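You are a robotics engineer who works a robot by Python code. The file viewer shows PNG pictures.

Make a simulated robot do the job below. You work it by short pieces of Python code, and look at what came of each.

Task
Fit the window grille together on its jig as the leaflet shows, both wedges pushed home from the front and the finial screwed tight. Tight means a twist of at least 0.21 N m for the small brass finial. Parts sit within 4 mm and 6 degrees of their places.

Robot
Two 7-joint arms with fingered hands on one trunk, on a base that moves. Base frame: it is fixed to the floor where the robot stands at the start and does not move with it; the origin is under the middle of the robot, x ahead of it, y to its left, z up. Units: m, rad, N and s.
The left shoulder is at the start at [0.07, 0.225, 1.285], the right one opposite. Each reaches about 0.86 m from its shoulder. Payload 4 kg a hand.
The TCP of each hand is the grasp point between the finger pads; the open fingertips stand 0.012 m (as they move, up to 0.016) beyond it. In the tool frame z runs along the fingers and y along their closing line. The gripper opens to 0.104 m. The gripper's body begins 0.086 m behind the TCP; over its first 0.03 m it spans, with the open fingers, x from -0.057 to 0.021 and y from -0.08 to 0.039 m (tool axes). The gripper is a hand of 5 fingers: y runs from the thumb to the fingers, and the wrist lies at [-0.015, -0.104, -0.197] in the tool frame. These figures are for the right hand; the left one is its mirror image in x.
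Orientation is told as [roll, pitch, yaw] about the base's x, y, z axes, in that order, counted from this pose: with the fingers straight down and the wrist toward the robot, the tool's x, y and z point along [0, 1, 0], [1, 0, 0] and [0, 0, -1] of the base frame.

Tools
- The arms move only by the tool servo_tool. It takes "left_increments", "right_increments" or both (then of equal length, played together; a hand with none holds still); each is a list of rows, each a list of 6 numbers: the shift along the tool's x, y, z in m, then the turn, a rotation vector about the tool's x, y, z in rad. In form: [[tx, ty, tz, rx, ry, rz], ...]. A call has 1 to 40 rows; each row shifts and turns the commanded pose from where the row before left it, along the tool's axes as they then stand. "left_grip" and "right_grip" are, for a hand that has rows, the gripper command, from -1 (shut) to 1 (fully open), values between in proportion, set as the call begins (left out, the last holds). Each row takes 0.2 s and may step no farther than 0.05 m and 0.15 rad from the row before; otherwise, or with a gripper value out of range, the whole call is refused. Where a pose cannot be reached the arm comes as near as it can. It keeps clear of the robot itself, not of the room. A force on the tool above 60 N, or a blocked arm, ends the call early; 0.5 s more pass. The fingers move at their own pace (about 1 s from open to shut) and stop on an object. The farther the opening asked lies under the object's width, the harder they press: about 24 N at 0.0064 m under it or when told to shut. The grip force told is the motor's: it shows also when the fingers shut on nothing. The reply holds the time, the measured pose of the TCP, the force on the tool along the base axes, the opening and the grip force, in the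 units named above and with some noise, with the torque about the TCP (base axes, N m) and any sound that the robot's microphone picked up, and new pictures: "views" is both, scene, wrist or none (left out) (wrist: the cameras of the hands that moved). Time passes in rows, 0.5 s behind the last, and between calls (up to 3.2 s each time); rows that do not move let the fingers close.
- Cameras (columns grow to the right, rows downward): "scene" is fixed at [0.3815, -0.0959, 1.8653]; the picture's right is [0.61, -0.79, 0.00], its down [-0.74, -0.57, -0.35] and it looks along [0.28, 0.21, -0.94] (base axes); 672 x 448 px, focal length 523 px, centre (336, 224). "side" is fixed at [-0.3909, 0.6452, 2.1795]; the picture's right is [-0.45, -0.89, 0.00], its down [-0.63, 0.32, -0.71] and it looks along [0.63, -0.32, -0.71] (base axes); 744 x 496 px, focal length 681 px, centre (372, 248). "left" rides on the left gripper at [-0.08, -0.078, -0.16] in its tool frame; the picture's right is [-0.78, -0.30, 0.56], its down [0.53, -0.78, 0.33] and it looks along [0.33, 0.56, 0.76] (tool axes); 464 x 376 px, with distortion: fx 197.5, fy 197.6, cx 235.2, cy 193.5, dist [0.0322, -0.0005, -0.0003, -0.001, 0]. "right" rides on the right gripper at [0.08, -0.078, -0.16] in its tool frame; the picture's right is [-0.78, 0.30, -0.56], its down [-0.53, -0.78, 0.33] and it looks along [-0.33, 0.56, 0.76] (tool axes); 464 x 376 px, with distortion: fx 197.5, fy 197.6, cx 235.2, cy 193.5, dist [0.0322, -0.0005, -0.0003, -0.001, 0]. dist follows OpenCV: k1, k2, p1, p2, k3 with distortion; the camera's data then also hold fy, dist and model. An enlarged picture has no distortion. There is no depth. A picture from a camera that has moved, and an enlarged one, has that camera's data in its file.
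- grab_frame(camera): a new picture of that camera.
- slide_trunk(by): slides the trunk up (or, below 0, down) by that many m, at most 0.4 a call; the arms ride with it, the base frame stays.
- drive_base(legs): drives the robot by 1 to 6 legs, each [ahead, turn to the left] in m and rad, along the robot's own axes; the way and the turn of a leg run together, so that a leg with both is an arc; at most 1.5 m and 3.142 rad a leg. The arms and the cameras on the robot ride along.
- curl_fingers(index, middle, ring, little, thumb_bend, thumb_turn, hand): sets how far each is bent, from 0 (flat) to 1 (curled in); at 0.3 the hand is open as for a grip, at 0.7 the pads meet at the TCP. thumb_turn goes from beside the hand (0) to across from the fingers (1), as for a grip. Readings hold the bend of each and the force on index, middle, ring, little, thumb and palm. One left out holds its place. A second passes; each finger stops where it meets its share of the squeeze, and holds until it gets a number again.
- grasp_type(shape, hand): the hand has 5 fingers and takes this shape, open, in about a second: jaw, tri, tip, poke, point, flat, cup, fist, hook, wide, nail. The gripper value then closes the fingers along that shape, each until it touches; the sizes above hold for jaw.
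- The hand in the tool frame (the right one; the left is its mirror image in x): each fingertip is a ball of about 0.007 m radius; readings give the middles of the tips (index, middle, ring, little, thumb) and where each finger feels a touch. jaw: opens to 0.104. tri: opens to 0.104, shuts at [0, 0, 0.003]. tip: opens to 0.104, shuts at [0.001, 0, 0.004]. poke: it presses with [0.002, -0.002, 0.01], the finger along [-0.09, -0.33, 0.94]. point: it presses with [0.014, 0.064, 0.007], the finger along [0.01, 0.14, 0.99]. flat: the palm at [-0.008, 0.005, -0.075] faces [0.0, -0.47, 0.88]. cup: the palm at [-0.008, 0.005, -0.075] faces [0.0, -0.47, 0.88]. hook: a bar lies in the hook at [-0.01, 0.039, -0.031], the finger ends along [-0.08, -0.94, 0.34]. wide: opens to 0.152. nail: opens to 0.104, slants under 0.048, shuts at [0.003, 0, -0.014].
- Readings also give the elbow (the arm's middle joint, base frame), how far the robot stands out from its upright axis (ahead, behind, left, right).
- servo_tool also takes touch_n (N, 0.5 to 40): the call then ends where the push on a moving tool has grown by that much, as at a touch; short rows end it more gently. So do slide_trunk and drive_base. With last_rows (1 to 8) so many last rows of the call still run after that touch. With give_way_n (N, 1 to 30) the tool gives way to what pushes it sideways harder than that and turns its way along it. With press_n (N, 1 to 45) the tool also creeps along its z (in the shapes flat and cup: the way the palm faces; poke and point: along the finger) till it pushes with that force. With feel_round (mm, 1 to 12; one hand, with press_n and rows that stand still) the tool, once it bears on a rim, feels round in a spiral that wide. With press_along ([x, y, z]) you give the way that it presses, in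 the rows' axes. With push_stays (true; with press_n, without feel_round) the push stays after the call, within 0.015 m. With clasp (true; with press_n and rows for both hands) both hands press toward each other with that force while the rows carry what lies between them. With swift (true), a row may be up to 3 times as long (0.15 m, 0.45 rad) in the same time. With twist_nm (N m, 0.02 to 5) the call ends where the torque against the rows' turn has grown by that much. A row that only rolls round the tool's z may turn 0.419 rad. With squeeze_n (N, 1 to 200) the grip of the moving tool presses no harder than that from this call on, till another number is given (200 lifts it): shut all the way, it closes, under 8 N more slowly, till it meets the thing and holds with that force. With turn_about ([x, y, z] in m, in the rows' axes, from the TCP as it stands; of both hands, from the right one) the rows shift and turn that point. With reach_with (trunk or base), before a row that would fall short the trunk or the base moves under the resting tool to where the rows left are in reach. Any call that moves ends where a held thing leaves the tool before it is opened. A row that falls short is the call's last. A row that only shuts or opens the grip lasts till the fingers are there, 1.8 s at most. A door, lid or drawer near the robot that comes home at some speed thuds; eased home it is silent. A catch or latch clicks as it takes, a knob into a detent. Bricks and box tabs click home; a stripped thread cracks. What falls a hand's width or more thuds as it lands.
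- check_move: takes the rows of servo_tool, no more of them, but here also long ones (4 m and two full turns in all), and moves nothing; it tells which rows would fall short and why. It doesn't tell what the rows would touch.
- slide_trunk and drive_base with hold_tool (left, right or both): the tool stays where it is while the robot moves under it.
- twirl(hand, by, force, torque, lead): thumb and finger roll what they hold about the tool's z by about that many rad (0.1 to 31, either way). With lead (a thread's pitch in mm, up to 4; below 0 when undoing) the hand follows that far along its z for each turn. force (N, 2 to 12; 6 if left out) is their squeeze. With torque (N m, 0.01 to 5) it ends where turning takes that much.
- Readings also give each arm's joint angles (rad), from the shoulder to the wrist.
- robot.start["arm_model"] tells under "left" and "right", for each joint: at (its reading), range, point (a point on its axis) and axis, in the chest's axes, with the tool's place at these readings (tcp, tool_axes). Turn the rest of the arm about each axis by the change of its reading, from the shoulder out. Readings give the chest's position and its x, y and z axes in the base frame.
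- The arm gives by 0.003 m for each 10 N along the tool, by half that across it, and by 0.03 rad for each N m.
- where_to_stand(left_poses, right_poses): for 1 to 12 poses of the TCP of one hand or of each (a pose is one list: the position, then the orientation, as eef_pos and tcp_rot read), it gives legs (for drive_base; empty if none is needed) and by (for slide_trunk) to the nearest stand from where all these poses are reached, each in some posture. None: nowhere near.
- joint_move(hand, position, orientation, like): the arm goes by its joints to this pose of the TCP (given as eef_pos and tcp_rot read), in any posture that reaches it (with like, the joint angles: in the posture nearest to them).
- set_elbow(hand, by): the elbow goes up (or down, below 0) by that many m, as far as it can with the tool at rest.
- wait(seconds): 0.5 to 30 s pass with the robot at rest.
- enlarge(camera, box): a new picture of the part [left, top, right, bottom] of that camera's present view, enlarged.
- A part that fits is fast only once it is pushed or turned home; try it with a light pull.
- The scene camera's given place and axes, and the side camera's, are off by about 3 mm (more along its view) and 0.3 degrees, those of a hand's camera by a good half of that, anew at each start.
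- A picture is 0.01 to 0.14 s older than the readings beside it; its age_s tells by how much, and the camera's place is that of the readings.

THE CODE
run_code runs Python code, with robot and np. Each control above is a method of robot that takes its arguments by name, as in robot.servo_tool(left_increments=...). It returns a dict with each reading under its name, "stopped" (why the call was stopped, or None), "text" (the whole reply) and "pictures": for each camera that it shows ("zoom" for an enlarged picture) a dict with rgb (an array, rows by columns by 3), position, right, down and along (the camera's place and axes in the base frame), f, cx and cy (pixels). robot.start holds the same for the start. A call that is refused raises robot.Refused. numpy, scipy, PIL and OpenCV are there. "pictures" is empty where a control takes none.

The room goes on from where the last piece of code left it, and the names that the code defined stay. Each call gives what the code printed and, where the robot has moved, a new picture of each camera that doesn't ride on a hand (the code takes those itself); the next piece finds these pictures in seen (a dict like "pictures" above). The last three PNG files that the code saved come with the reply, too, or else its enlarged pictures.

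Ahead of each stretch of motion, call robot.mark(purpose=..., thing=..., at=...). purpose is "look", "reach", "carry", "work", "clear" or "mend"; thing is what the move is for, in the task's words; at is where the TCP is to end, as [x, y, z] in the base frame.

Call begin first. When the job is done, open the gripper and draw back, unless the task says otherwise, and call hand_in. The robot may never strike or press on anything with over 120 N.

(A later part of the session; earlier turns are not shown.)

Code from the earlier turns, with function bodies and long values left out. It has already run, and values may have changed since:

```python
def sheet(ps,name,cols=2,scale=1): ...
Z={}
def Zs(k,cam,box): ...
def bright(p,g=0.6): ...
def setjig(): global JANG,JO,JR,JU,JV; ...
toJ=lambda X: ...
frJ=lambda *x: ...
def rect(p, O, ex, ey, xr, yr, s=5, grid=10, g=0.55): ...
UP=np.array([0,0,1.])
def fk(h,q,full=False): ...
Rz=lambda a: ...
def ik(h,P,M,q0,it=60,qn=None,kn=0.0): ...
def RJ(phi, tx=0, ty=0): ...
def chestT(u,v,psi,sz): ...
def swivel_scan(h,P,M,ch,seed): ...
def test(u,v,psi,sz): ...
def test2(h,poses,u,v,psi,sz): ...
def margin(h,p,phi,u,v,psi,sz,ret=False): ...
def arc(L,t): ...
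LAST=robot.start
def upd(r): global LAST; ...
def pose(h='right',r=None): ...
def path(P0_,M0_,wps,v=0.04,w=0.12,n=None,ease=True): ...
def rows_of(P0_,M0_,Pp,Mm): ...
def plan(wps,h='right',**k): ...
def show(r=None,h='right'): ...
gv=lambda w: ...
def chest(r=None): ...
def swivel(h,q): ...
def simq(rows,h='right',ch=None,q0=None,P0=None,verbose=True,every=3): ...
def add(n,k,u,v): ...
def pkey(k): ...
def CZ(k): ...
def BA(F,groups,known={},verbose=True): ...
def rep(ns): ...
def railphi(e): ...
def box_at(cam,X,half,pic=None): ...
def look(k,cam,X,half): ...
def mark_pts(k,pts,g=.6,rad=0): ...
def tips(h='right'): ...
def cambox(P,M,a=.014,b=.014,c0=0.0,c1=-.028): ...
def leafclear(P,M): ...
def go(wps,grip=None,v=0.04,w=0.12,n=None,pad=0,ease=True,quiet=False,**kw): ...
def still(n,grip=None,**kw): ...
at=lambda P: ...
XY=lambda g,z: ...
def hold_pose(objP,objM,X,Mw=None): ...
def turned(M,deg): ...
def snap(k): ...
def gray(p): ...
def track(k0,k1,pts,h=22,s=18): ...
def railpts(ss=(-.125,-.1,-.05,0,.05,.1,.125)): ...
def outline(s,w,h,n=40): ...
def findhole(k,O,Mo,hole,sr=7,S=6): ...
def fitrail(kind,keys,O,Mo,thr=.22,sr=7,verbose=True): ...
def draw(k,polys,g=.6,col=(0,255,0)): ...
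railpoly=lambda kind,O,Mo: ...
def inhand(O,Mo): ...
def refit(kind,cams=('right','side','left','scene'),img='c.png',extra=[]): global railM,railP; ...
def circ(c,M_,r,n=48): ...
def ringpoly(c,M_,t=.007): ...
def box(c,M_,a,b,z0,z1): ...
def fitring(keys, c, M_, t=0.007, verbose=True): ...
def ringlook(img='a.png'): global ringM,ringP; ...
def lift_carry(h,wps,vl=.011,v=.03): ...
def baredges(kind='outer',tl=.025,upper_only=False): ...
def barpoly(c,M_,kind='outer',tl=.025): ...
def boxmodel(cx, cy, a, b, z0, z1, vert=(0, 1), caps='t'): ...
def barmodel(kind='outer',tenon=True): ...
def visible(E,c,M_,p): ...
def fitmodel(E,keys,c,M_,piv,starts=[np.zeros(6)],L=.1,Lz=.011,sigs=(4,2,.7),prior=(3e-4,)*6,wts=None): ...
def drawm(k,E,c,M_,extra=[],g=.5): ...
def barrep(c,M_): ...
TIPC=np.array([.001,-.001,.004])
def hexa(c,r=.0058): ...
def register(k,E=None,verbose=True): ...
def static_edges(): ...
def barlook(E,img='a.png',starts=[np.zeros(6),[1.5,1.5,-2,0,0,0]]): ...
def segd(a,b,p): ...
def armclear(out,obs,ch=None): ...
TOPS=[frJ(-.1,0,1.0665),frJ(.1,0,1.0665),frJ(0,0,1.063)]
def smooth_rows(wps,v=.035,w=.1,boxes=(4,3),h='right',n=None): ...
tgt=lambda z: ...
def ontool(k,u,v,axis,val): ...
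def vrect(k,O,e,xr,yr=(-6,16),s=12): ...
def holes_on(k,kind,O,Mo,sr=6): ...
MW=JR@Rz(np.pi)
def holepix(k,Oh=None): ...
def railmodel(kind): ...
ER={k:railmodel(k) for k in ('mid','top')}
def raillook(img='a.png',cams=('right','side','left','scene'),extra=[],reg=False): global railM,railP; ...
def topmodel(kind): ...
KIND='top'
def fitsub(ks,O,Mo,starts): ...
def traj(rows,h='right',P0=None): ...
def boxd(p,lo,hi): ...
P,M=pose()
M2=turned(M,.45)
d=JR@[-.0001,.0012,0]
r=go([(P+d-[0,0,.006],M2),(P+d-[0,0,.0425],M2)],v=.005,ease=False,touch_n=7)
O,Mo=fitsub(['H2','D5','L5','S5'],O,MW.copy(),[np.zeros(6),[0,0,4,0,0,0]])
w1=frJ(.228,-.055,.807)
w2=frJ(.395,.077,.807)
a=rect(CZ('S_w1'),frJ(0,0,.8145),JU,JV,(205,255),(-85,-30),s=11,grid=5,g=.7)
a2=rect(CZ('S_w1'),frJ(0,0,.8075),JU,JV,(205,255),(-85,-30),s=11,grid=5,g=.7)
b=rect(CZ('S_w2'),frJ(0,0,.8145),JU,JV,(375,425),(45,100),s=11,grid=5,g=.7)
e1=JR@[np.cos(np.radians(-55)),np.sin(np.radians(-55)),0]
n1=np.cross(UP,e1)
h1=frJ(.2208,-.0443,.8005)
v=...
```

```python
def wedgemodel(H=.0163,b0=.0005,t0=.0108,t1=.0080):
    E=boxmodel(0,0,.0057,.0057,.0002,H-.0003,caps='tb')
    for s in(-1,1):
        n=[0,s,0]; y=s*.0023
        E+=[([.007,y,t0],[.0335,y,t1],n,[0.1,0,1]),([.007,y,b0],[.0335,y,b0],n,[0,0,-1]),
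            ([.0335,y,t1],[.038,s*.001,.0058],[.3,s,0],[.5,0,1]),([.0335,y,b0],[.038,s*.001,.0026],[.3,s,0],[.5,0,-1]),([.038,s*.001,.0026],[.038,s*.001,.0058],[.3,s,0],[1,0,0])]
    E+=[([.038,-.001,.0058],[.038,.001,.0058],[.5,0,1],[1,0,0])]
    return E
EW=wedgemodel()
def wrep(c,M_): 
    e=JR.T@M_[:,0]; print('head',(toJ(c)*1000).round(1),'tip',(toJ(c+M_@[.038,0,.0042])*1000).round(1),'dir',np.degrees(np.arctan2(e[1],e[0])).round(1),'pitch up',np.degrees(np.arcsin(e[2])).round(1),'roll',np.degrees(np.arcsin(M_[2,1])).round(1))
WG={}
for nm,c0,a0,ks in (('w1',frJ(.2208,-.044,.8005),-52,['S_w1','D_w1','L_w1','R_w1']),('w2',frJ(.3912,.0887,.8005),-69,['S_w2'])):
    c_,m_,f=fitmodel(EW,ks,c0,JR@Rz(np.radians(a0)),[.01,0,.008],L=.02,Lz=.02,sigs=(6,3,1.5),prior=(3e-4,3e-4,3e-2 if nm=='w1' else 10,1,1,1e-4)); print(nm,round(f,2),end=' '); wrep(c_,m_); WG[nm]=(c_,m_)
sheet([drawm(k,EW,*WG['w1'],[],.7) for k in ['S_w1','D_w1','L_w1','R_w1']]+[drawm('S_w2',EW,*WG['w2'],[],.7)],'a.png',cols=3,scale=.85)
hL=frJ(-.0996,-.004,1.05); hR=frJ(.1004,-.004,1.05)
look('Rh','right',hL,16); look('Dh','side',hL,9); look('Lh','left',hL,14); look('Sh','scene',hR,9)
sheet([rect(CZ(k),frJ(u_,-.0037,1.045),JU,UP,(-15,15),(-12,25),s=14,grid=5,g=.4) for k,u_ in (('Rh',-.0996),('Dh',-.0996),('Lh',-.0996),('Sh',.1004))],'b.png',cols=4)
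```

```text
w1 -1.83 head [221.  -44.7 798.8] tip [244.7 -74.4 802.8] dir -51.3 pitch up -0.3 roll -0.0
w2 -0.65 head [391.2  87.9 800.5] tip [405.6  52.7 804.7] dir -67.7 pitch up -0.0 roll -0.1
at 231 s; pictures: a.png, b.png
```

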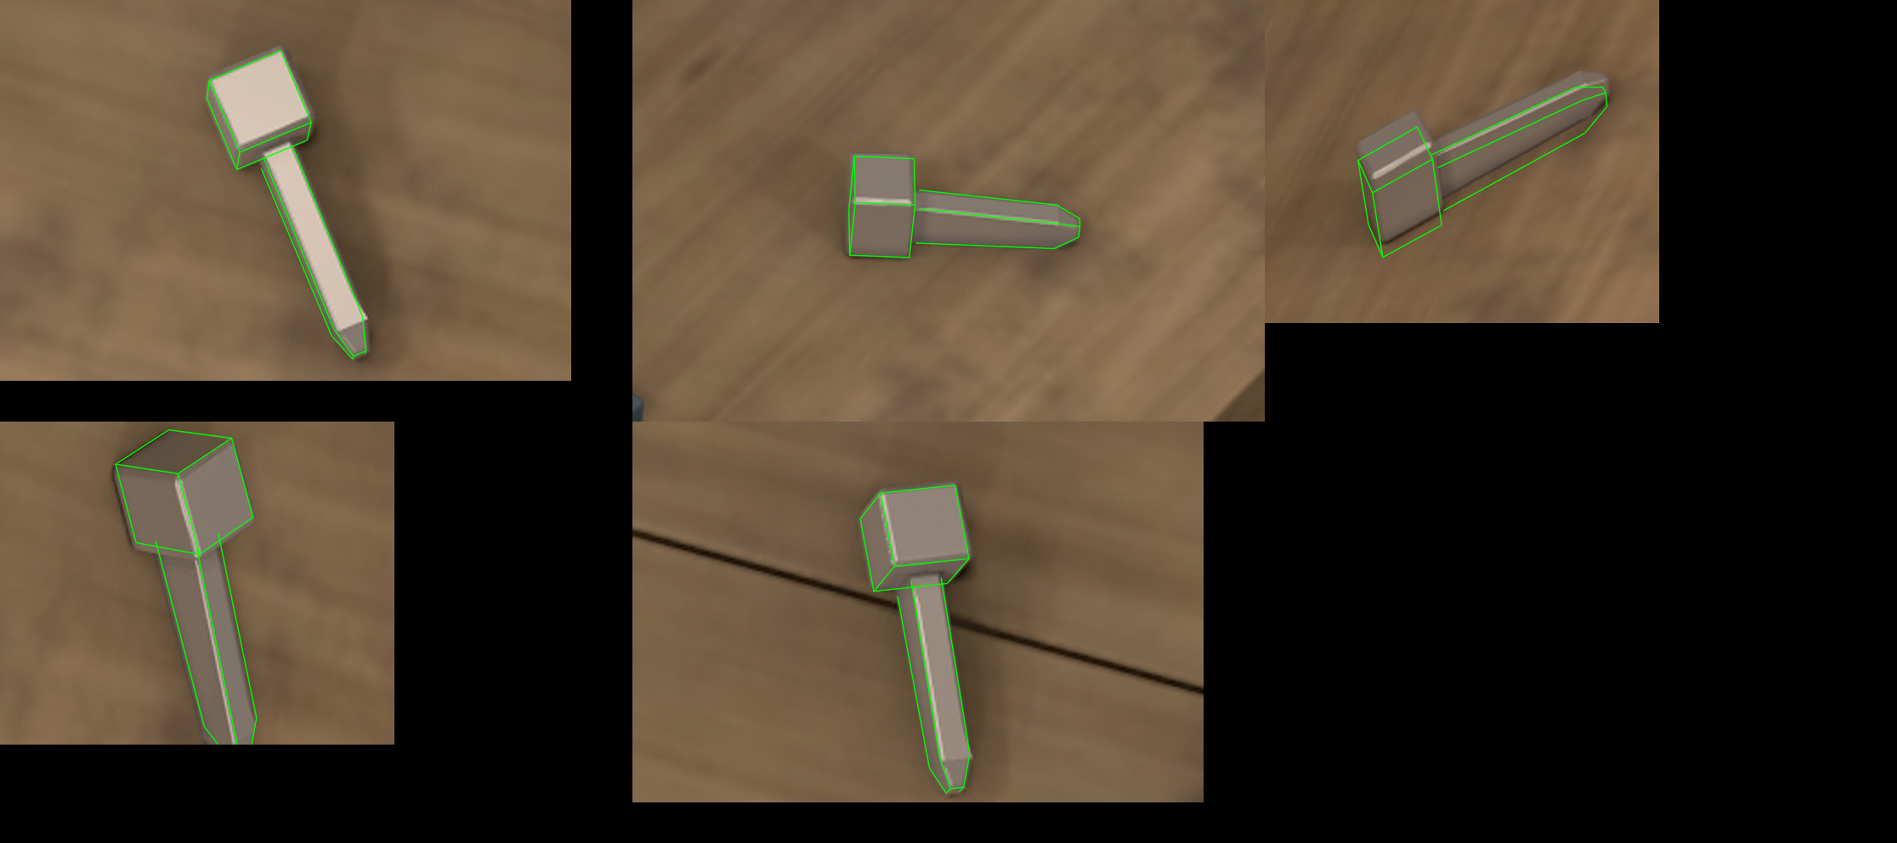

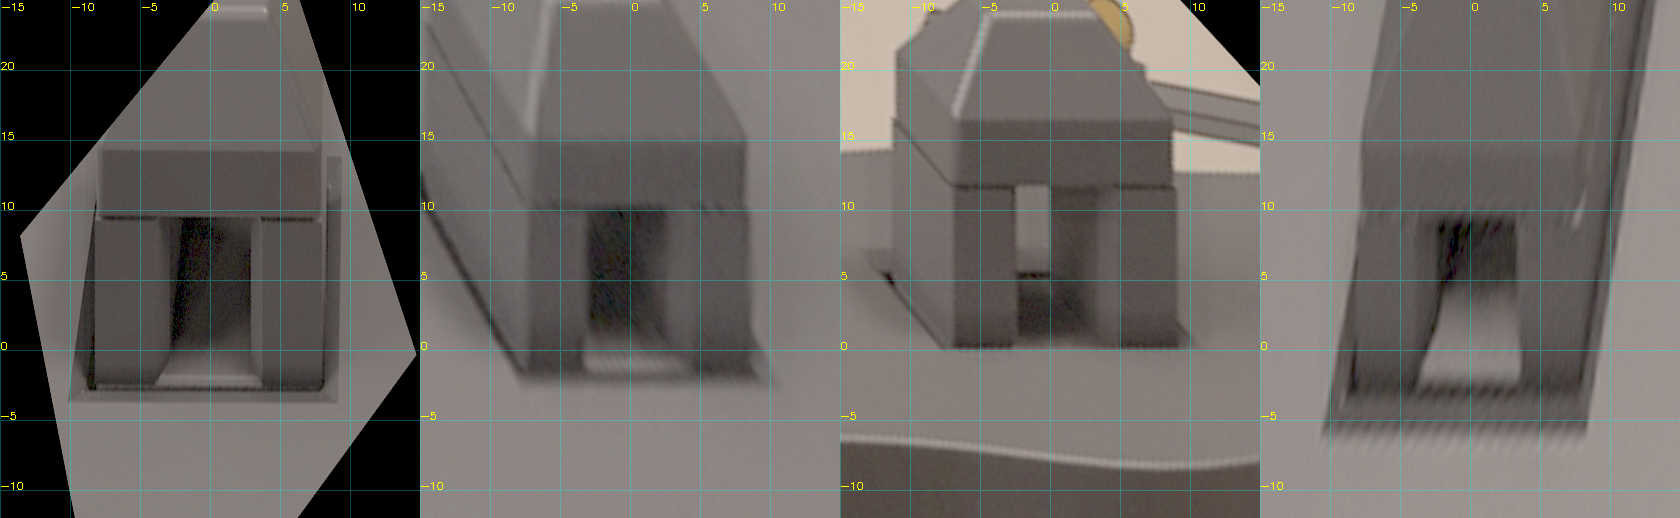

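```python
TY=20; GH=.0112
def wgrip(c_,m_):
    e=JR.T@m_[:,0]; ph=np.degrees(np.arctan2(e[1],e[0])); Mg=RJ(ph,0,TY); return np.r_[c_[:2],.8005+GH]-Mg@TIPC,Mg
G,MG=wgrip(*WG['w1']); print(toJ(G),(JR.T@MG).round(2))
P,M=pose()
wpsA=[(P+[0,0,.03],M),(P+JR@[.025,-.02,.05],M),(frJ(.15,-.06,1.09),RJ(-32,0,12)),(G+JR@[.008,-.015,.19],MG)]
wpsB=[(G+JR@[.002,-.004,.07],MG),(G+[0,0,.022],MG)]
MI=RJ(90,0,TY); I0=frJ(.1004,-.055,1.045+GH)-MI@TIPC
wpsC=[(G,MG),(G+[0,0,.04],MG),(frJ(.22,-.085,.95),RJ(0,0,TY)),(frJ(.16,-.085,1.05),RJ(60,0,TY)),(I0,MI),(I0+JV*.045,MI),(I0,MI),(I0-JU*.2,MI),(I0-JU*.2+JV*.045,MI)]
rows=plan(wpsA+wpsB,v=.04); out=simq(rows)
Pp,Mm=path(G+[0,0,.022],MG,wpsC,v=.04); r2=rows_of(G+[0,0,.022],MG,Pp,Mm); print(len(r2)); o2=simq(r2,q0=out[-1][0],P0=(G+[0,0,.022],MG),every=2)
GB=[([-.11,-.008,.845],[.11,.008,1.035]),([-.11,-.004,1.035],[.11,.004,1.0665]),([-.122,-.017,.938],[.122,.017,.95]),([-.122,-.017,1.035],[.122,.017,1.046]),([-.14,-.018,.8],[.14,.018,.846])]
def clear(tr,pts): return {k:round(1000*min(min(boxd(toJ(Pq+Mq@np.array(p_)),*b) for b in GB)-r_ for Pq,Mq in tr)) for k,(p_,r_) in pts.items()}
HB2={'cam':([.08,-.078,-.165],.025),'brk':([.04,-.09,-.17],.015),'wrist':([-.015,-.104,-.197],.05),'thb':([0,-.05,-.07],.022),'hand':([-.015,-.04,-.135],.045),'lit':([-.04,.02,-.05],.015),'pip':([0,.045,-.04],.012)}
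print(clear(traj(rows),HB2)); print(clear(list(zip(Pp,Mm)),HB2)); print(armclear(o2,TOPS))
```

```text
[ 0.2232 -0.0459  0.8151] [[-0.59  0.78 -0.21]
 [ 0.73  0.62  0.27]
 [ 0.34  0.   -0.94]]
   0 tcp [ 0.001 -0.002  1.059] elb [ 0.248 -0.264  1.118] umax 0.314 sw 14 q [-0.    0.23 -0.55  2.2  -0.42 -1.68  0.85] err 0.0
   3 tcp [ 0.059 -0.037  1.095] elb [ 0.283 -0.301  1.124] umax 0.363 sw 13 q [-0.15  0.28 -0.46  2.45 -0.43 -1.78  0.91] err 0.0
   5 tcp [ 0.108 -0.054  1.093] elb [ 0.311 -0.343  1.136] umax 0.405 sw 14 q [-0.32  0.31 -0.33  2.51 -0.42 -1.72  1.1 ] err 0.011
   6 tcp [ 0.133 -0.059  1.091] elb [ 0.329 -0.354  1.145] umax 0.426 sw 18 q [-0.38  0.34 -0.26  2.51 -0.38 -1.69  1.22] err 0.0202
   7 tcp [ 0.159 -0.06   1.088] elb [ 0.354 -0.366  1.16 ] umax 0.449 sw 25 q [-0.46  0.4  -0.18  2.51 -0.33 -1.64  1.37] err 0.0244
   8 tcp [ 0.193 -0.061  1.066] elb [ 0.386 -0.4    1.191] umax 0.478 sw 36 q [-0.64  0.45 -0.06  2.51 -0.31 -1.49  1.53] err 0.011
   9 tcp [ 0.223 -0.061  1.031] elb [ 0.39  -0.432  1.209] umax 0.49 sw 43 q [-0.76  0.42  0.02  2.45 -0.34 -1.34  1.66] err 0.0001
   12 tcp [ 0.227 -0.053  0.917] elb [ 0.353 -0.436  1.185] umax 0.459 sw 38 q [-0.68  0.31 -0.05  2.05 -0.5  -1.06  1.85] err 0.0
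   15 tcp [ 0.223 -0.046  0.837] elb [ 0.325 -0.416  1.161] umax 0.425 sw 34 q [-0.56  0.25 -0.09  1.74 -0.62 -0.88  1.97] err 0.0
33
   0 tcp [ 0.223 -0.046  0.821] elb [ 0.319 -0.412  1.156] umax 0.417 sw 33 q [-0.54  0.23 -0.09  1.67 -0.65 -0.84  2.  ] err 0.0
   2 tcp [ 0.223 -0.046  0.864] elb [ 0.344 -0.42   1.172] umax 0.44 sw 39 q [-0.61  0.3  -0.08  1.85 -0.56 -0.91  1.91] err 0.0
   4 tcp [ 0.223 -0.055  0.896] elb [ 0.398 -0.414  1.207] umax 0.469 sw 63 q [-0.72  0.47 -0.09  1.98 -0.44 -0.82  1.8 ] err 0.0
   6 tcp [ 0.222 -0.07   0.918] elb [ 0.444 -0.399  1.247] umax 0.489 sw 86 q [-0.82  0.64 -0.09  2.05 -0.37 -0.69  1.75] err 0.0
   8 tcp [ 0.221 -0.083  0.937] elb [ 0.48 -0.37  1.29] umax 0.503 sw 104 q [-0.92  0.82 -0.07  2.1  -0.32 -0.55  1.71] err 0.0
   10 tcp [ 0.219 -0.085  0.96 ] elb [ 0.506 -0.325  1.334] umax 0.513 sw 117 q [-1.01  1.02 -0.02  2.13 -0.26 -0.41  1.68] err 0.0
   12 tcp [ 0.21  -0.085  0.988] elb [ 0.518 -0.273  1.379] umax 0.518 sw 125 q [-1.15  1.22  0.1   2.16 -0.23 -0.28  1.67] err 0.0
   14 tcp [ 0.197 -0.085  1.014] elb [ 0.517 -0.292  1.372] umax 0.519 sw 112 q [-1.15  1.15  0.28  2.19  0.95 -0.29  0.35] err 0.0
   16 tcp [ 0.179 -0.085  1.037] elb [ 0.517 -0.256  1.388] umax 0.517 sw 111 q [-1.15  1.27  0.34  2.2   1.4  -0.36 -0.11] err 0.0
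   18 tcp [ 0.16  -0.085  1.05 ] elb [ 0.507 -0.2    1.411] umax 0.511 sw 114 q [-1.1   1.45  0.31  2.18  1.71 -0.39 -0.43] err 0.0001
   20 tcp [ 0.129 -0.079  1.056] elb [ 0.454 -0.1    1.462] umax 0.492 sw 128 q [-1.15  1.84  0.28  2.13  2.32 -0.27 -0.94] err 0.0001
   22 tcp [ 0.101 -0.059  1.059] elb [ 0.386 -0.04   1.499] umax 0.464 sw 137 q [-1.15  2.13  0.28  2.03  2.86 -0.35 -1.45] err 0.0076
   23 tcp [ 0.099 -0.031  1.06 ] elb [ 0.376 -0.033  1.503] umax 0.453 sw 137 q [-1.15  2.17  0.31  1.94  2.86 -0.45 -1.45] err 0.0147
   24 tcp [ 0.099 -0.019  1.06 ] elb [ 0.374 -0.032  1.504] umax 0.45 sw 137 q [-1.15  2.18  0.32  1.91  2.86 -0.48 -1.44] err 0.0174
   25 tcp [ 0.098 -0.053  1.06 ] elb [ 0.377 -0.034  1.502] umax 0.458 sw 138 q [-1.15  2.17  0.29  2.    2.86 -0.4  -1.46] err 0.011
   26 tcp [ 0.07  -0.053  1.06 ] elb [ 0.358 -0.024  1.51 ] umax 0.446 sw 137 q [-1.15  2.24  0.32  2.03  2.86 -0.34 -1.39] err 0.021
   27 tcp [ 0.018 -0.053  1.06 ] elb [ 0.313 -0.006  1.526] umax 0.415 sw 137 q [-1.15  2.39  0.39  2.06  2.86 -0.24 -1.24] err 0.0382
   28 tcp [-0.04  -0.053  1.06 ] elb [0.256 0.007 1.541] umax 0.371 sw 138 q [-1.15  2.57  0.46  2.04  2.86 -0.16 -1.06] err 0.0539
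   29 tcp [-0.086 -0.053  1.06 ] elb [0.255 0.007 1.541] umax 0.36 sw 136 q [-1.15  2.57  0.52  2.04  2.86 -0.16 -1.03] err 0.0723
   30 tcp [-0.101 -0.051  1.06 ] elb [0.255 0.007 1.542] umax 0.356 sw 135 q [-1.15  2.57  0.54  2.04  2.86 -0.16 -1.01] err 0.0805
   31 tcp [-0.101 -0.023  1.06 ] elb [0.255 0.007 1.542] umax 0.351 sw 135 q [-1.15  2.57  0.54  1.97  2.86 -0.21 -1.02] err 0.0829
   32 tcp [-0.101 -0.008  1.06 ] elb [0.255 0.007 1.542] umax 0.349 sw 135 q [-1.15  2.57  0.55  1.94  2.86 -0.24 -1.02] err 0.0849
{'cam': 45, 'brk': 97, 'wrist': 124, 'thb': 57, 'hand': 89, 'lit': 31, 'pip': 39}
{'cam': 48, 'brk': 100, 'wrist': 125, 'thb': 37, 'hand': 70, 'lit': 11, 'pip': 19}
[np.float64(0.282), np.float64(0.204), np.float64(0.241)]
at 231 s; pictures: none, as the robot has not moved
```

```python
RNG=np.array(robot.start['arm_model']['right']['range'])
def postures(P,M,ch=None,n=60,h='right'):
    c_,Rc=ch or chest(); rs=np.random.RandomState(0); out=[]
    R_=np.array(robot.start['arm_model'][h]['range'])
    for i in range(n):
        q0=R_[:,0]+(R_[:,1]-R_[:,0])*(.15+.7*rs.rand(7)); q,e=ik(h,Rc.T@(P-c_),Rc.T@M,q0,it=80)
        if e<5e-4:
            E=toJ(c_+Rc@fk(h,q,True)[2][3]); out.append((round(swivel(h,q)),round(float(np.min(np.minimum(q-R_[:,0],R_[:,1]-q))),2),E.round(2),q.round(2)))
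    out.sort(key=lambda t:(t[3][5]>0,t[0])); res=[]
    for o in out:
        if not res or abs(o[0]-res[-1][0])>14 or np.abs(o[3]-res[-1][3]).max()>1.5: res.append(o)
    return res
for nm,u_ in (('R',.1004),('L',-.0996)):
    for ty in (20,0,-20):
        Mi=RJ(90,0,ty); print(nm,ty)
        for o in postures(frJ(u_,-.03,1.056)-Mi@TIPC,Mi,n=40):
            if o[1]>.05 and o[3][5]<0: print('   ',o)
```

```text
R 20
    (34, 0.24, array([ 0.34, -0.21,  1.16]), array([ 0.03,  0.52,  0.05,  1.88,  1.28, -1.77, -0.76]))
    (90, 0.64, array([ 0.45, -0.12,  1.33]), array([ 0.55,  1.21, -1.  ,  1.88,  1.86, -0.97, -0.76]))
R 0
    (23, 0.26, array([ 0.3 , -0.28,  1.13]), array([-0.12,  0.31,  0.22,  2.14,  0.98, -1.75, -1.  ]))
    (43, 0.38, array([ 0.38, -0.25,  1.17]), array([-0.17,  0.62,  0.05,  2.14,  1.15, -1.46, -0.84]))
    (90, 0.38, array([ 0.47, -0.15,  1.34]), array([ 0.21,  1.27, -0.71,  2.14,  1.41, -0.77, -0.61]))
    (113, 0.35, array([ 0.45, -0.1 ,  1.43]), array([ 1.54,  1.32, -2.22,  2.14,  1.53, -0.41, -0.55]))
R -20
    (4, 0.19, array([ 0.21, -0.36,  1.12]), array([-0.25, -0.05,  0.38,  2.32,  0.7 , -1.68, -1.46]))
    (27, 0.19, array([ 0.32, -0.35,  1.14]), array([-0.35,  0.3 ,  0.21,  2.32,  0.83, -1.42, -1.18]))
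    (44, 0.19, array([ 0.39, -0.32,  1.18]), array([-0.4 ,  0.56,  0.09,  2.32,  0.88, -1.2 , -0.99]))
    (77, 0.19, array([ 0.48, -0.23,  1.28]), array([-0.36,  1.07, -0.21,  2.32,  0.85, -0.79, -0.58]))
    (97, 0.19, array([ 0.48, -0.17,  1.36]), array([ 0.06,  1.35, -0.76,  2.32,  0.66, -0.56, -0.19]))
L 20
    (3, 0.2, array([ 0.15, -0.2 ,  1.13]), array([ 0.29,  0.01, -0.15,  1.7 ,  0.8 , -1.81, -0.66]))
    (19, 0.37, array([ 0.2 , -0.16,  1.14]), array([ 0.34,  0.21, -0.34,  1.7 ,  1.  , -1.64, -0.53]))
    (53, 0.78, array([ 0.28, -0.08,  1.21]), array([ 0.59,  0.56, -0.84,  1.7 ,  1.35, -1.23, -0.35]))
    (80, 0.81, array([ 0.3 , -0.02,  1.3 ]), array([ 0.98,  0.71, -1.41,  1.7 ,  1.64, -0.86, -0.32]))
    (104, 0.61, array([0.28, 0.01, 1.38]), array([ 1.38,  0.68, -1.96,  1.7 ,  2.01, -0.54, -0.45]))
    (124, 0.23, array([0.23, 0.03, 1.45]), array([ 1.64,  0.54, -2.34,  1.7 ,  2.6 , -0.34, -0.86]))
L 0
    (-5, 0.28, array([ 0.14, -0.26,  1.12]), array([ 0.13, -0.1 , -0.15,  1.95,  0.47, -1.72, -0.88]))
    (10, 0.41, array([ 0.19, -0.22,  1.12]), array([ 0.18,  0.11, -0.31,  1.95,  0.63, -1.6 , -0.68]))
    (49, 0.56, array([ 0.29, -0.11,  1.2 ]), array([ 0.49,  0.57, -0.83,  1.95,  0.93, -1.19, -0.28]))
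    (68, 0.56, array([ 0.31, -0.05,  1.26]), array([ 0.77,  0.71, -1.2 ,  1.95,  1.02, -0.96, -0.09]))
    (128, 0.11, array([0.22, 0.02, 1.48]), array([ 1.75,  0.48, -2.45,  1.95,  0.56, -0.22,  1.05]))
L -20
    (-6, 0.33, array([ 0.17, -0.31,  1.11]), array([-0.05, -0.07, -0.28,  2.12,  0.25, -1.45, -1.  ]))
    (9, 0.39, array([ 0.22, -0.26,  1.11]), array([ 0.03,  0.13, -0.42,  2.12,  0.33, -1.39, -0.78]))
    (43, 0.39, array([ 0.3 , -0.14,  1.17]), array([ 0.34,  0.54, -0.85,  2.12,  0.45, -1.18, -0.27]))
    (58, 0.39, array([ 0.31, -0.09,  1.22]), array([ 0.56,  0.66, -1.11,  2.12,  0.47, -1.08, -0.04]))
    (91, 0.39, array([ 0.29, -0.  ,  1.34]), array([ 1.19,  0.71, -1.83,  2.12,  0.4 , -0.86,  0.53]))
    (117, 0.24, array([0.23, 0.03, 1.44]), array([ 1.6 ,  0.52, -2.32,  2.12,  0.21, -0.73,  1.09]))
at 231 s; pictures: none, as the robot has not moved
```

```python
import time
def simfast(tr,q0,ch=None):
    c_,Rc=ch or chest(); q=np.array(q0,float); Q=[];E=[];er=[]
    for Pq,Mq in tr:
        q,e=ik('right',Rc.T@(Pq-c_),Rc.T@Mq,q,it=6); Q.append(q.copy()); er.append(e); pts=fk('right',q,True)[2]; E.append((toJ(c_+Rc@pts[3]),toJ(c_+Rc@pts[5])))
    return np.array(Q),np.array(E),np.array(er)
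HB2={'cam':([.08,-.078,-.165],.025),'brk':([.04,-.09,-.17],.015),'wrist':([-.015,-.104,-.197],.05),'thb':([0,-.05,-.07],.022),'hand':([-.015,-.04,-.135],.045),'lit':([-.04,.02,-.05],.015),'pip':([0,.045,-.04],.012),'tip':([0,.02,.004],.009),'th':([0,-.03,-.005],.012),'obj':([-.03,0,.022],.008)}
GB2=GB+[([-.3,.26,.8],[.25,.45,.95]),([-.3,.33,.8],[.25,.45,1.07]),([-.4,-.12,.5],[.56,.45,.8005])]
GLO=np.array([b[0] for b in GB2]);GHI=np.array([b[1] for b in GB2]); HPp=np.array([v[0] for v in HB2.values()]); HPr=np.array([v[1] for v in HB2.values()])
def clr(tr):
    X=np.array([(Pq+HPp@Mq.T-JO)@JR for Pq,Mq in tr]); d=np.linalg.norm(np.maximum(0,np.maximum(GLO-X[:,:,None],X[:,:,None]-GHI)),axis=3).min(2)-HPr
    return d.min(1),X
def optpath(P0,M0,q0,head,tail,vias,ty=TY,iters=250,v=.04,w=.13,margin=.03,seed=0,qgoal=None,verbose=True):
    rs=np.random.RandomState(seed)
    def mk(x): return head+[(frJ(*a[:3]),RJ(a[3],0,a[4])) for a in x]+tail
    def ev(x):
        Pp,Mm=path(P0,M0,mk(x),v=v,w=w,ease=False); tr=list(zip(Pp,Mm)); Q,E,er=simfast(tr,q0); d,X=clr(tr)
        n=len(tr); dd=np.minimum(np.linalg.norm(Pp-P0,axis=1),np.linalg.norm(Pp-Pp[-1],axis=1)); need=np.minimum(margin,dd*.35-.004)
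        mg=np.minimum(Q-RNG[:,0],RNG[:,1]-Q); mg[:,5]=np.minimum(mg[:,5],-Q[:,5]-.25)
        L=np.linalg.norm(np.diff(np.r_[[P0],Pp],axis=0),axis=1).sum(); dq=np.abs(np.diff(np.r_[[q0],Q],axis=0))
        c=L+.004*n+.02*dq.sum()+100*np.maximum(0,er-5e-4).max()+3*np.maximum(0,.17-mg.min())+10*np.maximum(0,E[:,0,0].max()-.445)+20*np.maximum(0,need-d).max()+20*np.maximum(0,(X[:,:,0]+HPr).max()-.54)
        if qgoal is not None: c+=.05*np.abs(Q[-1]-qgoal).sum()
        return c,dict(L=round(L,3),n=n,err=er.max().round(4),mg=mg.min(0).round(2),elb=E[:,0,0].max().round(3),clr=(d-need).min().round(3),q=Q[-1].round(2))
    x=np.array(vias,float); best,info=ev(x); sg=np.array([.03,.03,.03,12,6.])
    for i in range(iters):
        y=x+sg*rs.randn(*x.shape)*(rs.rand(*x.shape)<.5)*rs.choice([1,.4,.15]); c,inf=ev(y)
        if c<best: x,best,info=y,c,inf
    if verbose: print(round(best,3),x.round(3).tolist(),info)
    return mk(x),info
t0=time.time(); P,M=pose(); q0=np.array(LAST['right_joint angles'])
wA,iA=optpath(P,M,q0,[(P+[0,0,.035],M)],[(G+[0,0,.06],MG),(G+[0,0,.022],MG)],[[.08,.01,1.11,-15,5],[.22,0,1.03,-40,15]],iters=200); print(time.time()-t0)
I0=frJ(.1004,-.058,1.047+GH)-MI@TIPC
wC,iC=optpath(G,MG,iA['q'],[(G+[0,0,.03],MG)],[(I0+JR@[.01,-.008,.01],MI),(I0,MI)],[[.25,.02,.98,-30,20],[.22,.03,1.1,45,20]],iters=300,qgoal=np.array([.2,.8,-.3,1.95,1.45,-1.45,-.72])); print(time.time()-t0)
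```

```text
0.948 [[0.045, 0.038, 1.079, -11.648, 10.787], [0.12, 0.078, 1.045, -30.544, 19.4]] {'L': np.float64(0.468), 'n': 13, 'err': np.float64(0.0), 'mg': array([0.53, 0.38, 2.03, 0.25, 2.25, 0.27, 1.36]), 'elb': np.float64(0.296), 'clr': np.float64(-0.016), 'q': array([-0.55, -0.03,  0.16,  1.74, -0.62, -0.71,  1.64])}
9.50070571899414
0.78 [[0.205, 0.011, 0.987, -54.325, 10.109], [0.146, 0.029, 1.122, 52.392, 23.355]] {'L': np.float64(0.469), 'n': 25, 'err': np.float64(0.0001), 'mg': array([0.58, 0.38, 2.2 , 0.18, 1.33, 0.52, 1.4 ]), 'elb': np.float64(0.436), 'clr': np.float64(0.001), 'q': array([-0.04,  0.81, -0.15,  1.98,  1.47, -1.45, -0.67])}
37.605392932891846
at 231 s; pictures: none, as the robot has not moved
```

```python
def sethand(obj):
    global HPp,HPr
    D={k:v for k,v in HB2.items() if obj or k!='obj'}; HPp=np.array([v[0] for v in D.values()]); HPr=np.array([v[1] for v in D.values()])
sethand(False)
wA,iA=optpath(P,M,q0,[(P+[0,0,.04],M)],[(G+JR@[.002,.004,.10],MG),(G+[0,0,.055],MG)],[[.08,.03,1.11,-12,8],[.21,.03,1.04,-38,16]],iters=300,margin=.025)
rows=plan(wA,v=.04); out=simq(rows); d,X=clr(traj(rows)); print((d*1000).round(0))
```

```text
0.614 [[0.066, 0.032, 1.104, -10.335, 3.504], [0.181, 0.028, 1.07, -26.894, -0.743]] {'L': np.float64(0.461), 'n': 12, 'err': np.float64(0.0), 'mg': array([0.52, 0.41, 2.02, 0.17, 2.3 , 0.21, 1.39]), 'elb': np.float64(0.314), 'clr': np.float64(0.0), 'q': array([-0.6 ,  0.01,  0.13,  1.87, -0.56, -0.81,  1.61])}
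   0 tcp [ 0.001 -0.002  1.06 ] elb [ 0.248 -0.264  1.118] umax 0.314 sw 14 q [-0.    0.23 -0.55  2.2  -0.42 -1.68  0.85] err 0.0
   3 tcp [0.067 0.032 1.104] elb [ 0.261 -0.251  1.123] umax 0.385 sw 17 q [ 0.01  0.26 -0.25  2.32 -0.19 -1.79  0.81] err 0.0
   6 tcp [0.18  0.028 1.071] elb [ 0.309 -0.297  1.132] umax 0.446 sw 24 q [-0.18  0.34 -0.02  2.31 -0.21 -1.74  0.91] err 0.0
   9 tcp [ 0.217 -0.016  0.984] elb [ 0.308 -0.419  1.155] umax 0.468 sw 23 q [-0.54  0.18  0.1   2.23 -0.34 -1.26  1.27] err 0.0
   12 tcp [ 0.224 -0.045  0.882] elb [ 0.267 -0.46   1.161] umax 0.444 sw 17 q [-0.61  0.02  0.13  1.92 -0.54 -0.84  1.59] err 0.0
   13 tcp [ 0.223 -0.046  0.87 ] elb [ 0.263 -0.457  1.158] umax 0.439 sw 16 q [-0.6   0.01  0.13  1.87 -0.56 -0.81  1.61] err 0.0
[ 2. 12. 26. 30. 25. 27. 42. 46. 57. 64. 68. 56. 46. 44.]
at 231 s; pictures: none, as the robot has not moved
```

```python
print(robot.check_move(right_increments=rows)['text'][:200])
robot.mark(purpose='clear',thing='top rail',at=at(P+[0,0,.045]))
r=upd(robot.servo_tool(right_increments=[[0.]*6]*2,right_grip=gv(.042)))
robot.mark(purpose='reach',thing='first wedge',at=at(G))
r=go(wA,v=.04)
r=upd(robot.grasp_type(shape='tip',hand='right'))
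r=go([(G+[0,0,.02],MG)],grip=gv(.026),v=.012,pad=1); print(r['right_fingertips']); print([(toJ(t)*1000).round(1) for t in tips()])
c_,m_=WG['w1']
look('R9','right',c_+m_@[.01,0,.012],32); look('D9','side',c_+m_@[.01,0,.012],14); look('S9','scene',c_+m_@[.01,0,.012],14); look('L9','left',c_+m_@[.01,0,.012],14)
c2,m2,f=fitmodel(EW,['R9'],np.r_[c_[:2],.8005],m_,[.01,0,.008],L=.02,Lz=.02,sigs=(6,3,1.5),prior=(3e-4,3e-4,10,1,1,1e-3)); print(round(f,2),end=' '); wrep(c2,m2)
sheet([drawm('R9',EW,c2,m2,[],.6)]+[drawm(k,EW,c_,m_,[],.6) for k in ['D9','S9','L9']],'a.png',cols=2)
```

```text
every row is in reach
right fingertips at the last pose, as now bent (base frame): [[0.568, -0.012, 0.868], [0.559, -0.027, 0.863], [0.519, -0.048, 0.922], [0.512, -0.059, 0.922], [0.531, -0.002, 0.86
t 237.0 stopped None | TCP [224.1 -44.2 868.6] phi,rv,ru [-52.98  12.15  15.78] | F(J) [ 0.  -0.5 -0.1] T(J) [-0.02 -0.03  0.02] | w 0.0424 gf 0.1 ff [0.1, 0.0, 0.0, 0.0, 0.0, 0.0]
   elbow [ 0.325 -0.427  1.165] q [-0.602, 0.237, -0.047, 1.868, -0.565, -0.941, 1.871] chest z 1.4422
    ["right joints allow a turn about the tool's z of: [1.571, -5.585]", 'stops so far: 1']
t 239.6 stopped None | TCP [223.1 -46.8 835.3] phi,rv,ru [-52.98  12.15  15.78] | F(J) [-0.9  0.6 -0.6] T(J) [-0.    0.04  0.  ] | w 0.0262 gf 0.1 ff [0.1, 0.0, 0.1, 0.0, 0.0, 0.1]
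   elbow [ 0.31  -0.424  1.158] q [-0.565, 0.202, -0.049, 1.737, -0.63, -0.855, 1.923] chest z 1.4422
    ["right joints allow a turn about the tool's z of: [4.014, -0.873]", 'stops so far: 1']
[[0.0006, 0.0173, 0.0029], [-0.0087, -0.0046, -0.0476], [-0.0249, -0.0065, -0.0556], [-0.0359, -0.0076, -0.0618], [0.0003, -0.0168, 0.0019]]
[array([235.7, -34.8, 832.8]), array([234.7, -68.7, 877.1]), array([244.4, -83.9, 879.1]), array([251.3, -94.3, 881.2]), array([209.4, -56.6, 833.6])]
-0.3 head [221.1 -44.  800.5] tip [244.2 -74.2 804.5] dir -52.5 pitch up -0.3 roll -0.0
at 240 s; pictures: scene, side, a.png
```

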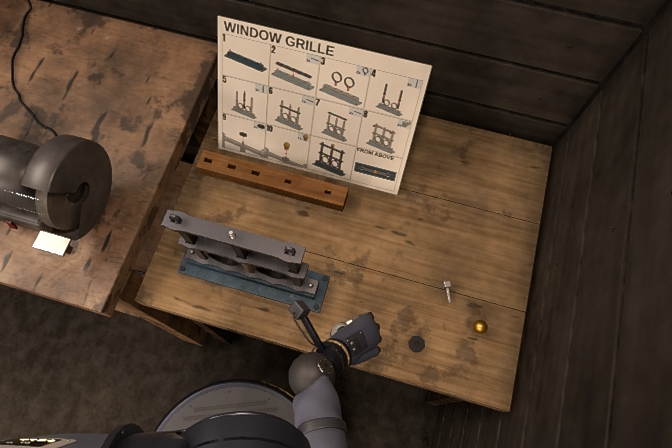

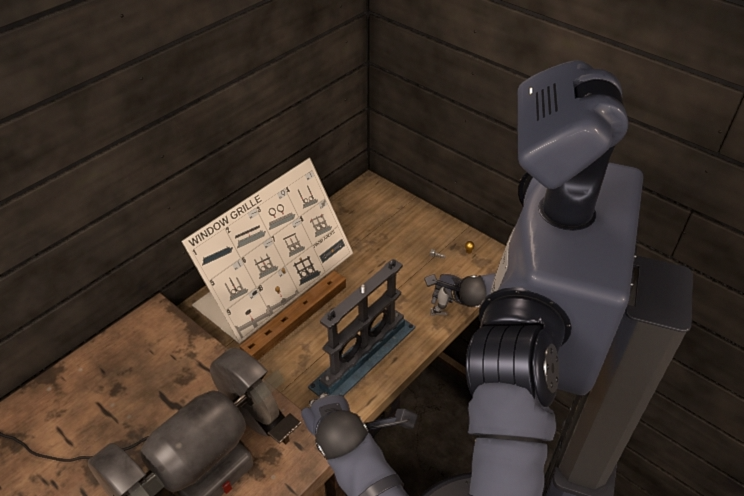

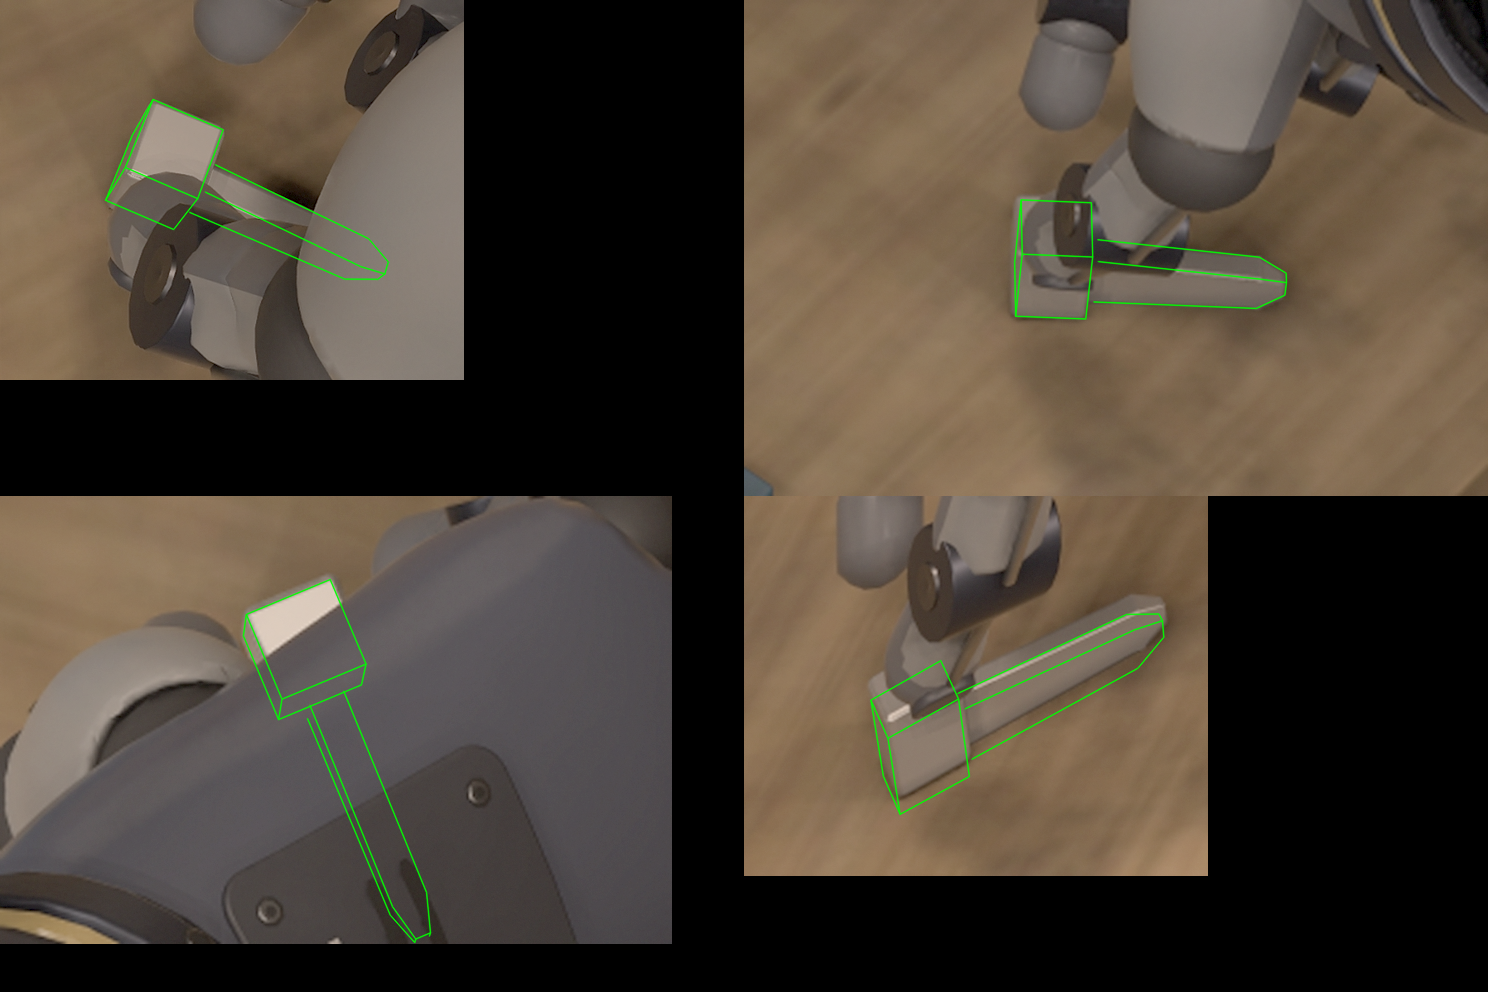

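```python
P,M=pose(); d=JR@[-.0012,.0015,0]
r=go([(P+d-[0,0,.010],M),(P+d-[0,0,.0212],M)],v=.005,ease=False,touch_n=3); print([(toJ(t)*1000).round(1) for t in tips()])
r=still(5,grip=-1,squeeze_n=13); print([(toJ(t)*1000).round(1) for t in tips()],r['right_fingertips'],r.get('right_touch'))
wP,wM=inhand(c2,m2); print(wP)
def wlook(cams=('right','side','scene','left'),img='a.png',starts=[np.zeros(6)],extra=[],half=1.,wts=None):
    global wP,wM
    P,M=pose(); c,m=P+M@wP,M@wM; ks=[]; X=c+m@[.014,0,.008]
    for cam,k,h in (('right','R9',34),('side','D9',13),('scene','S9',15),('left','L9',14)):
        if cam in cams: look(k,cam,X,int(h*half)); ks.append(k)
    c,m,f=fitmodel(EW,ks,c,m,[0,0,.011],starts=starts,L=.03,Lz=.03,sigs=(8,4,1.5),prior=(1e-3,1e-3,1e-3,1e-3,1e-4,1e-4),wts=wts); print(round(f,2),end=' '); wrep(c,m)
    wP,wM=inhand(c,m)
    if img: sheet([drawm(k,EW,c,m,extra,.6) for k in ks],img,cols=2)
    return c,m
assert r['right_width']>.004
robot.mark(purpose='carry',thing='first wedge',at=at(I0))
P,M=pose(); r=go([(P+[0,0,.025],M)],v=.009,ease=False)
c,m=wlook(cams=('right','side','left'),starts=[np.zeros(6),[0,0,0,0,4,0],[0,0,0,0,9,0]])
```

```text
t 241.2 stopped None | TCP [221.4 -45.2 814.5] phi,rv,ru [-52.98  12.15  15.78] | F(J) [-0.6 -0.1 -0.8] T(J) [0.02 0.01 0.02] | w 0.024 gf 0.1 ff [0.1, 0.0, 0.0, 0.0, 0.1, 0.1]
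   elbow [ 0.314 -0.413  1.155] q [-0.527, 0.218, -0.08, 1.641, -0.667, -0.824, 1.998] chest z 1.4427
    ["right joints allow a turn about the tool's z of: [4.014, -2.618]", 'stops so far: 1']
[array([236.2, -31.4, 811. ]), array([233. , -67.1, 856.3]), array([242.2, -82.4, 858.3]), array([249.6, -92.7, 860.4]), array([204.6, -57.5, 811.7])]
t 243.2 stopped None | TCP [221.2 -45.3 814.5] phi,rv,ru [-52.98  12.15  15.78] | F(J) [0.3 0.3 0.8] T(J) [ 0.03 -0.02  0.04] | w 0.0107 gf 12.7 ff [11.5, 0.1, 0.0, 0.0, 11.6, 0.1]
   elbow [ 0.312 -0.415  1.151] q [-0.527, 0.218, -0.08, 1.641, -0.667, -0.824, 1.998] chest z 1.4427
    ["right joints allow a turn about the tool's z of: [4.014, -2.618]", 'stops so far: 1']
[array([227.1, -36.3, 810.3]), array([234.6, -69.7, 863.9]), array([244.5, -84.7, 866.1]), array([253.1, -95. , 867.1]), array([211.1, -52.5, 813.1])] [[0.0017, 0.0102, 0.0051], [-0.009, -0.0047, -0.0558], [-0.0251, -0.0064, -0.0639], [-0.0374, -0.0061, -0.0694], [0.0002, -0.0124, 0.0015]] [[0.0005, 0.0059, 0.0031], None, None, None, [-0.0005, -0.0076, 0.0027]]
[-0.0037  0.0006  0.0136]
t 244.3 stopped None | TCP [222.6 -44.7 838.9] phi,rv,ru [-52.98  12.15  15.78] | F(J) [-0.3  0.6 -0.5] T(J) [ 0.01 -0.01  0.01] | w 0.0107 gf 13.2 ff [11.5, 0.0, 0.0, 0.0, 11.5, 0.1]
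   elbow [ 0.326 -0.413  1.163] q [-0.564, 0.246, -0.082, 1.749, -0.616, -0.888, 1.957] chest z 1.4419
    ["right joints allow a turn about the tool's z of: [4.014, -1.047]", 'stops so far: 1']
-0.6 head [221.5 -44.8 826.8] tip [241.6 -76.5 833.6] dir -58.0 pitch up 3.9 roll -3.0
at 244 s; pictures: scene, side, a.png
```

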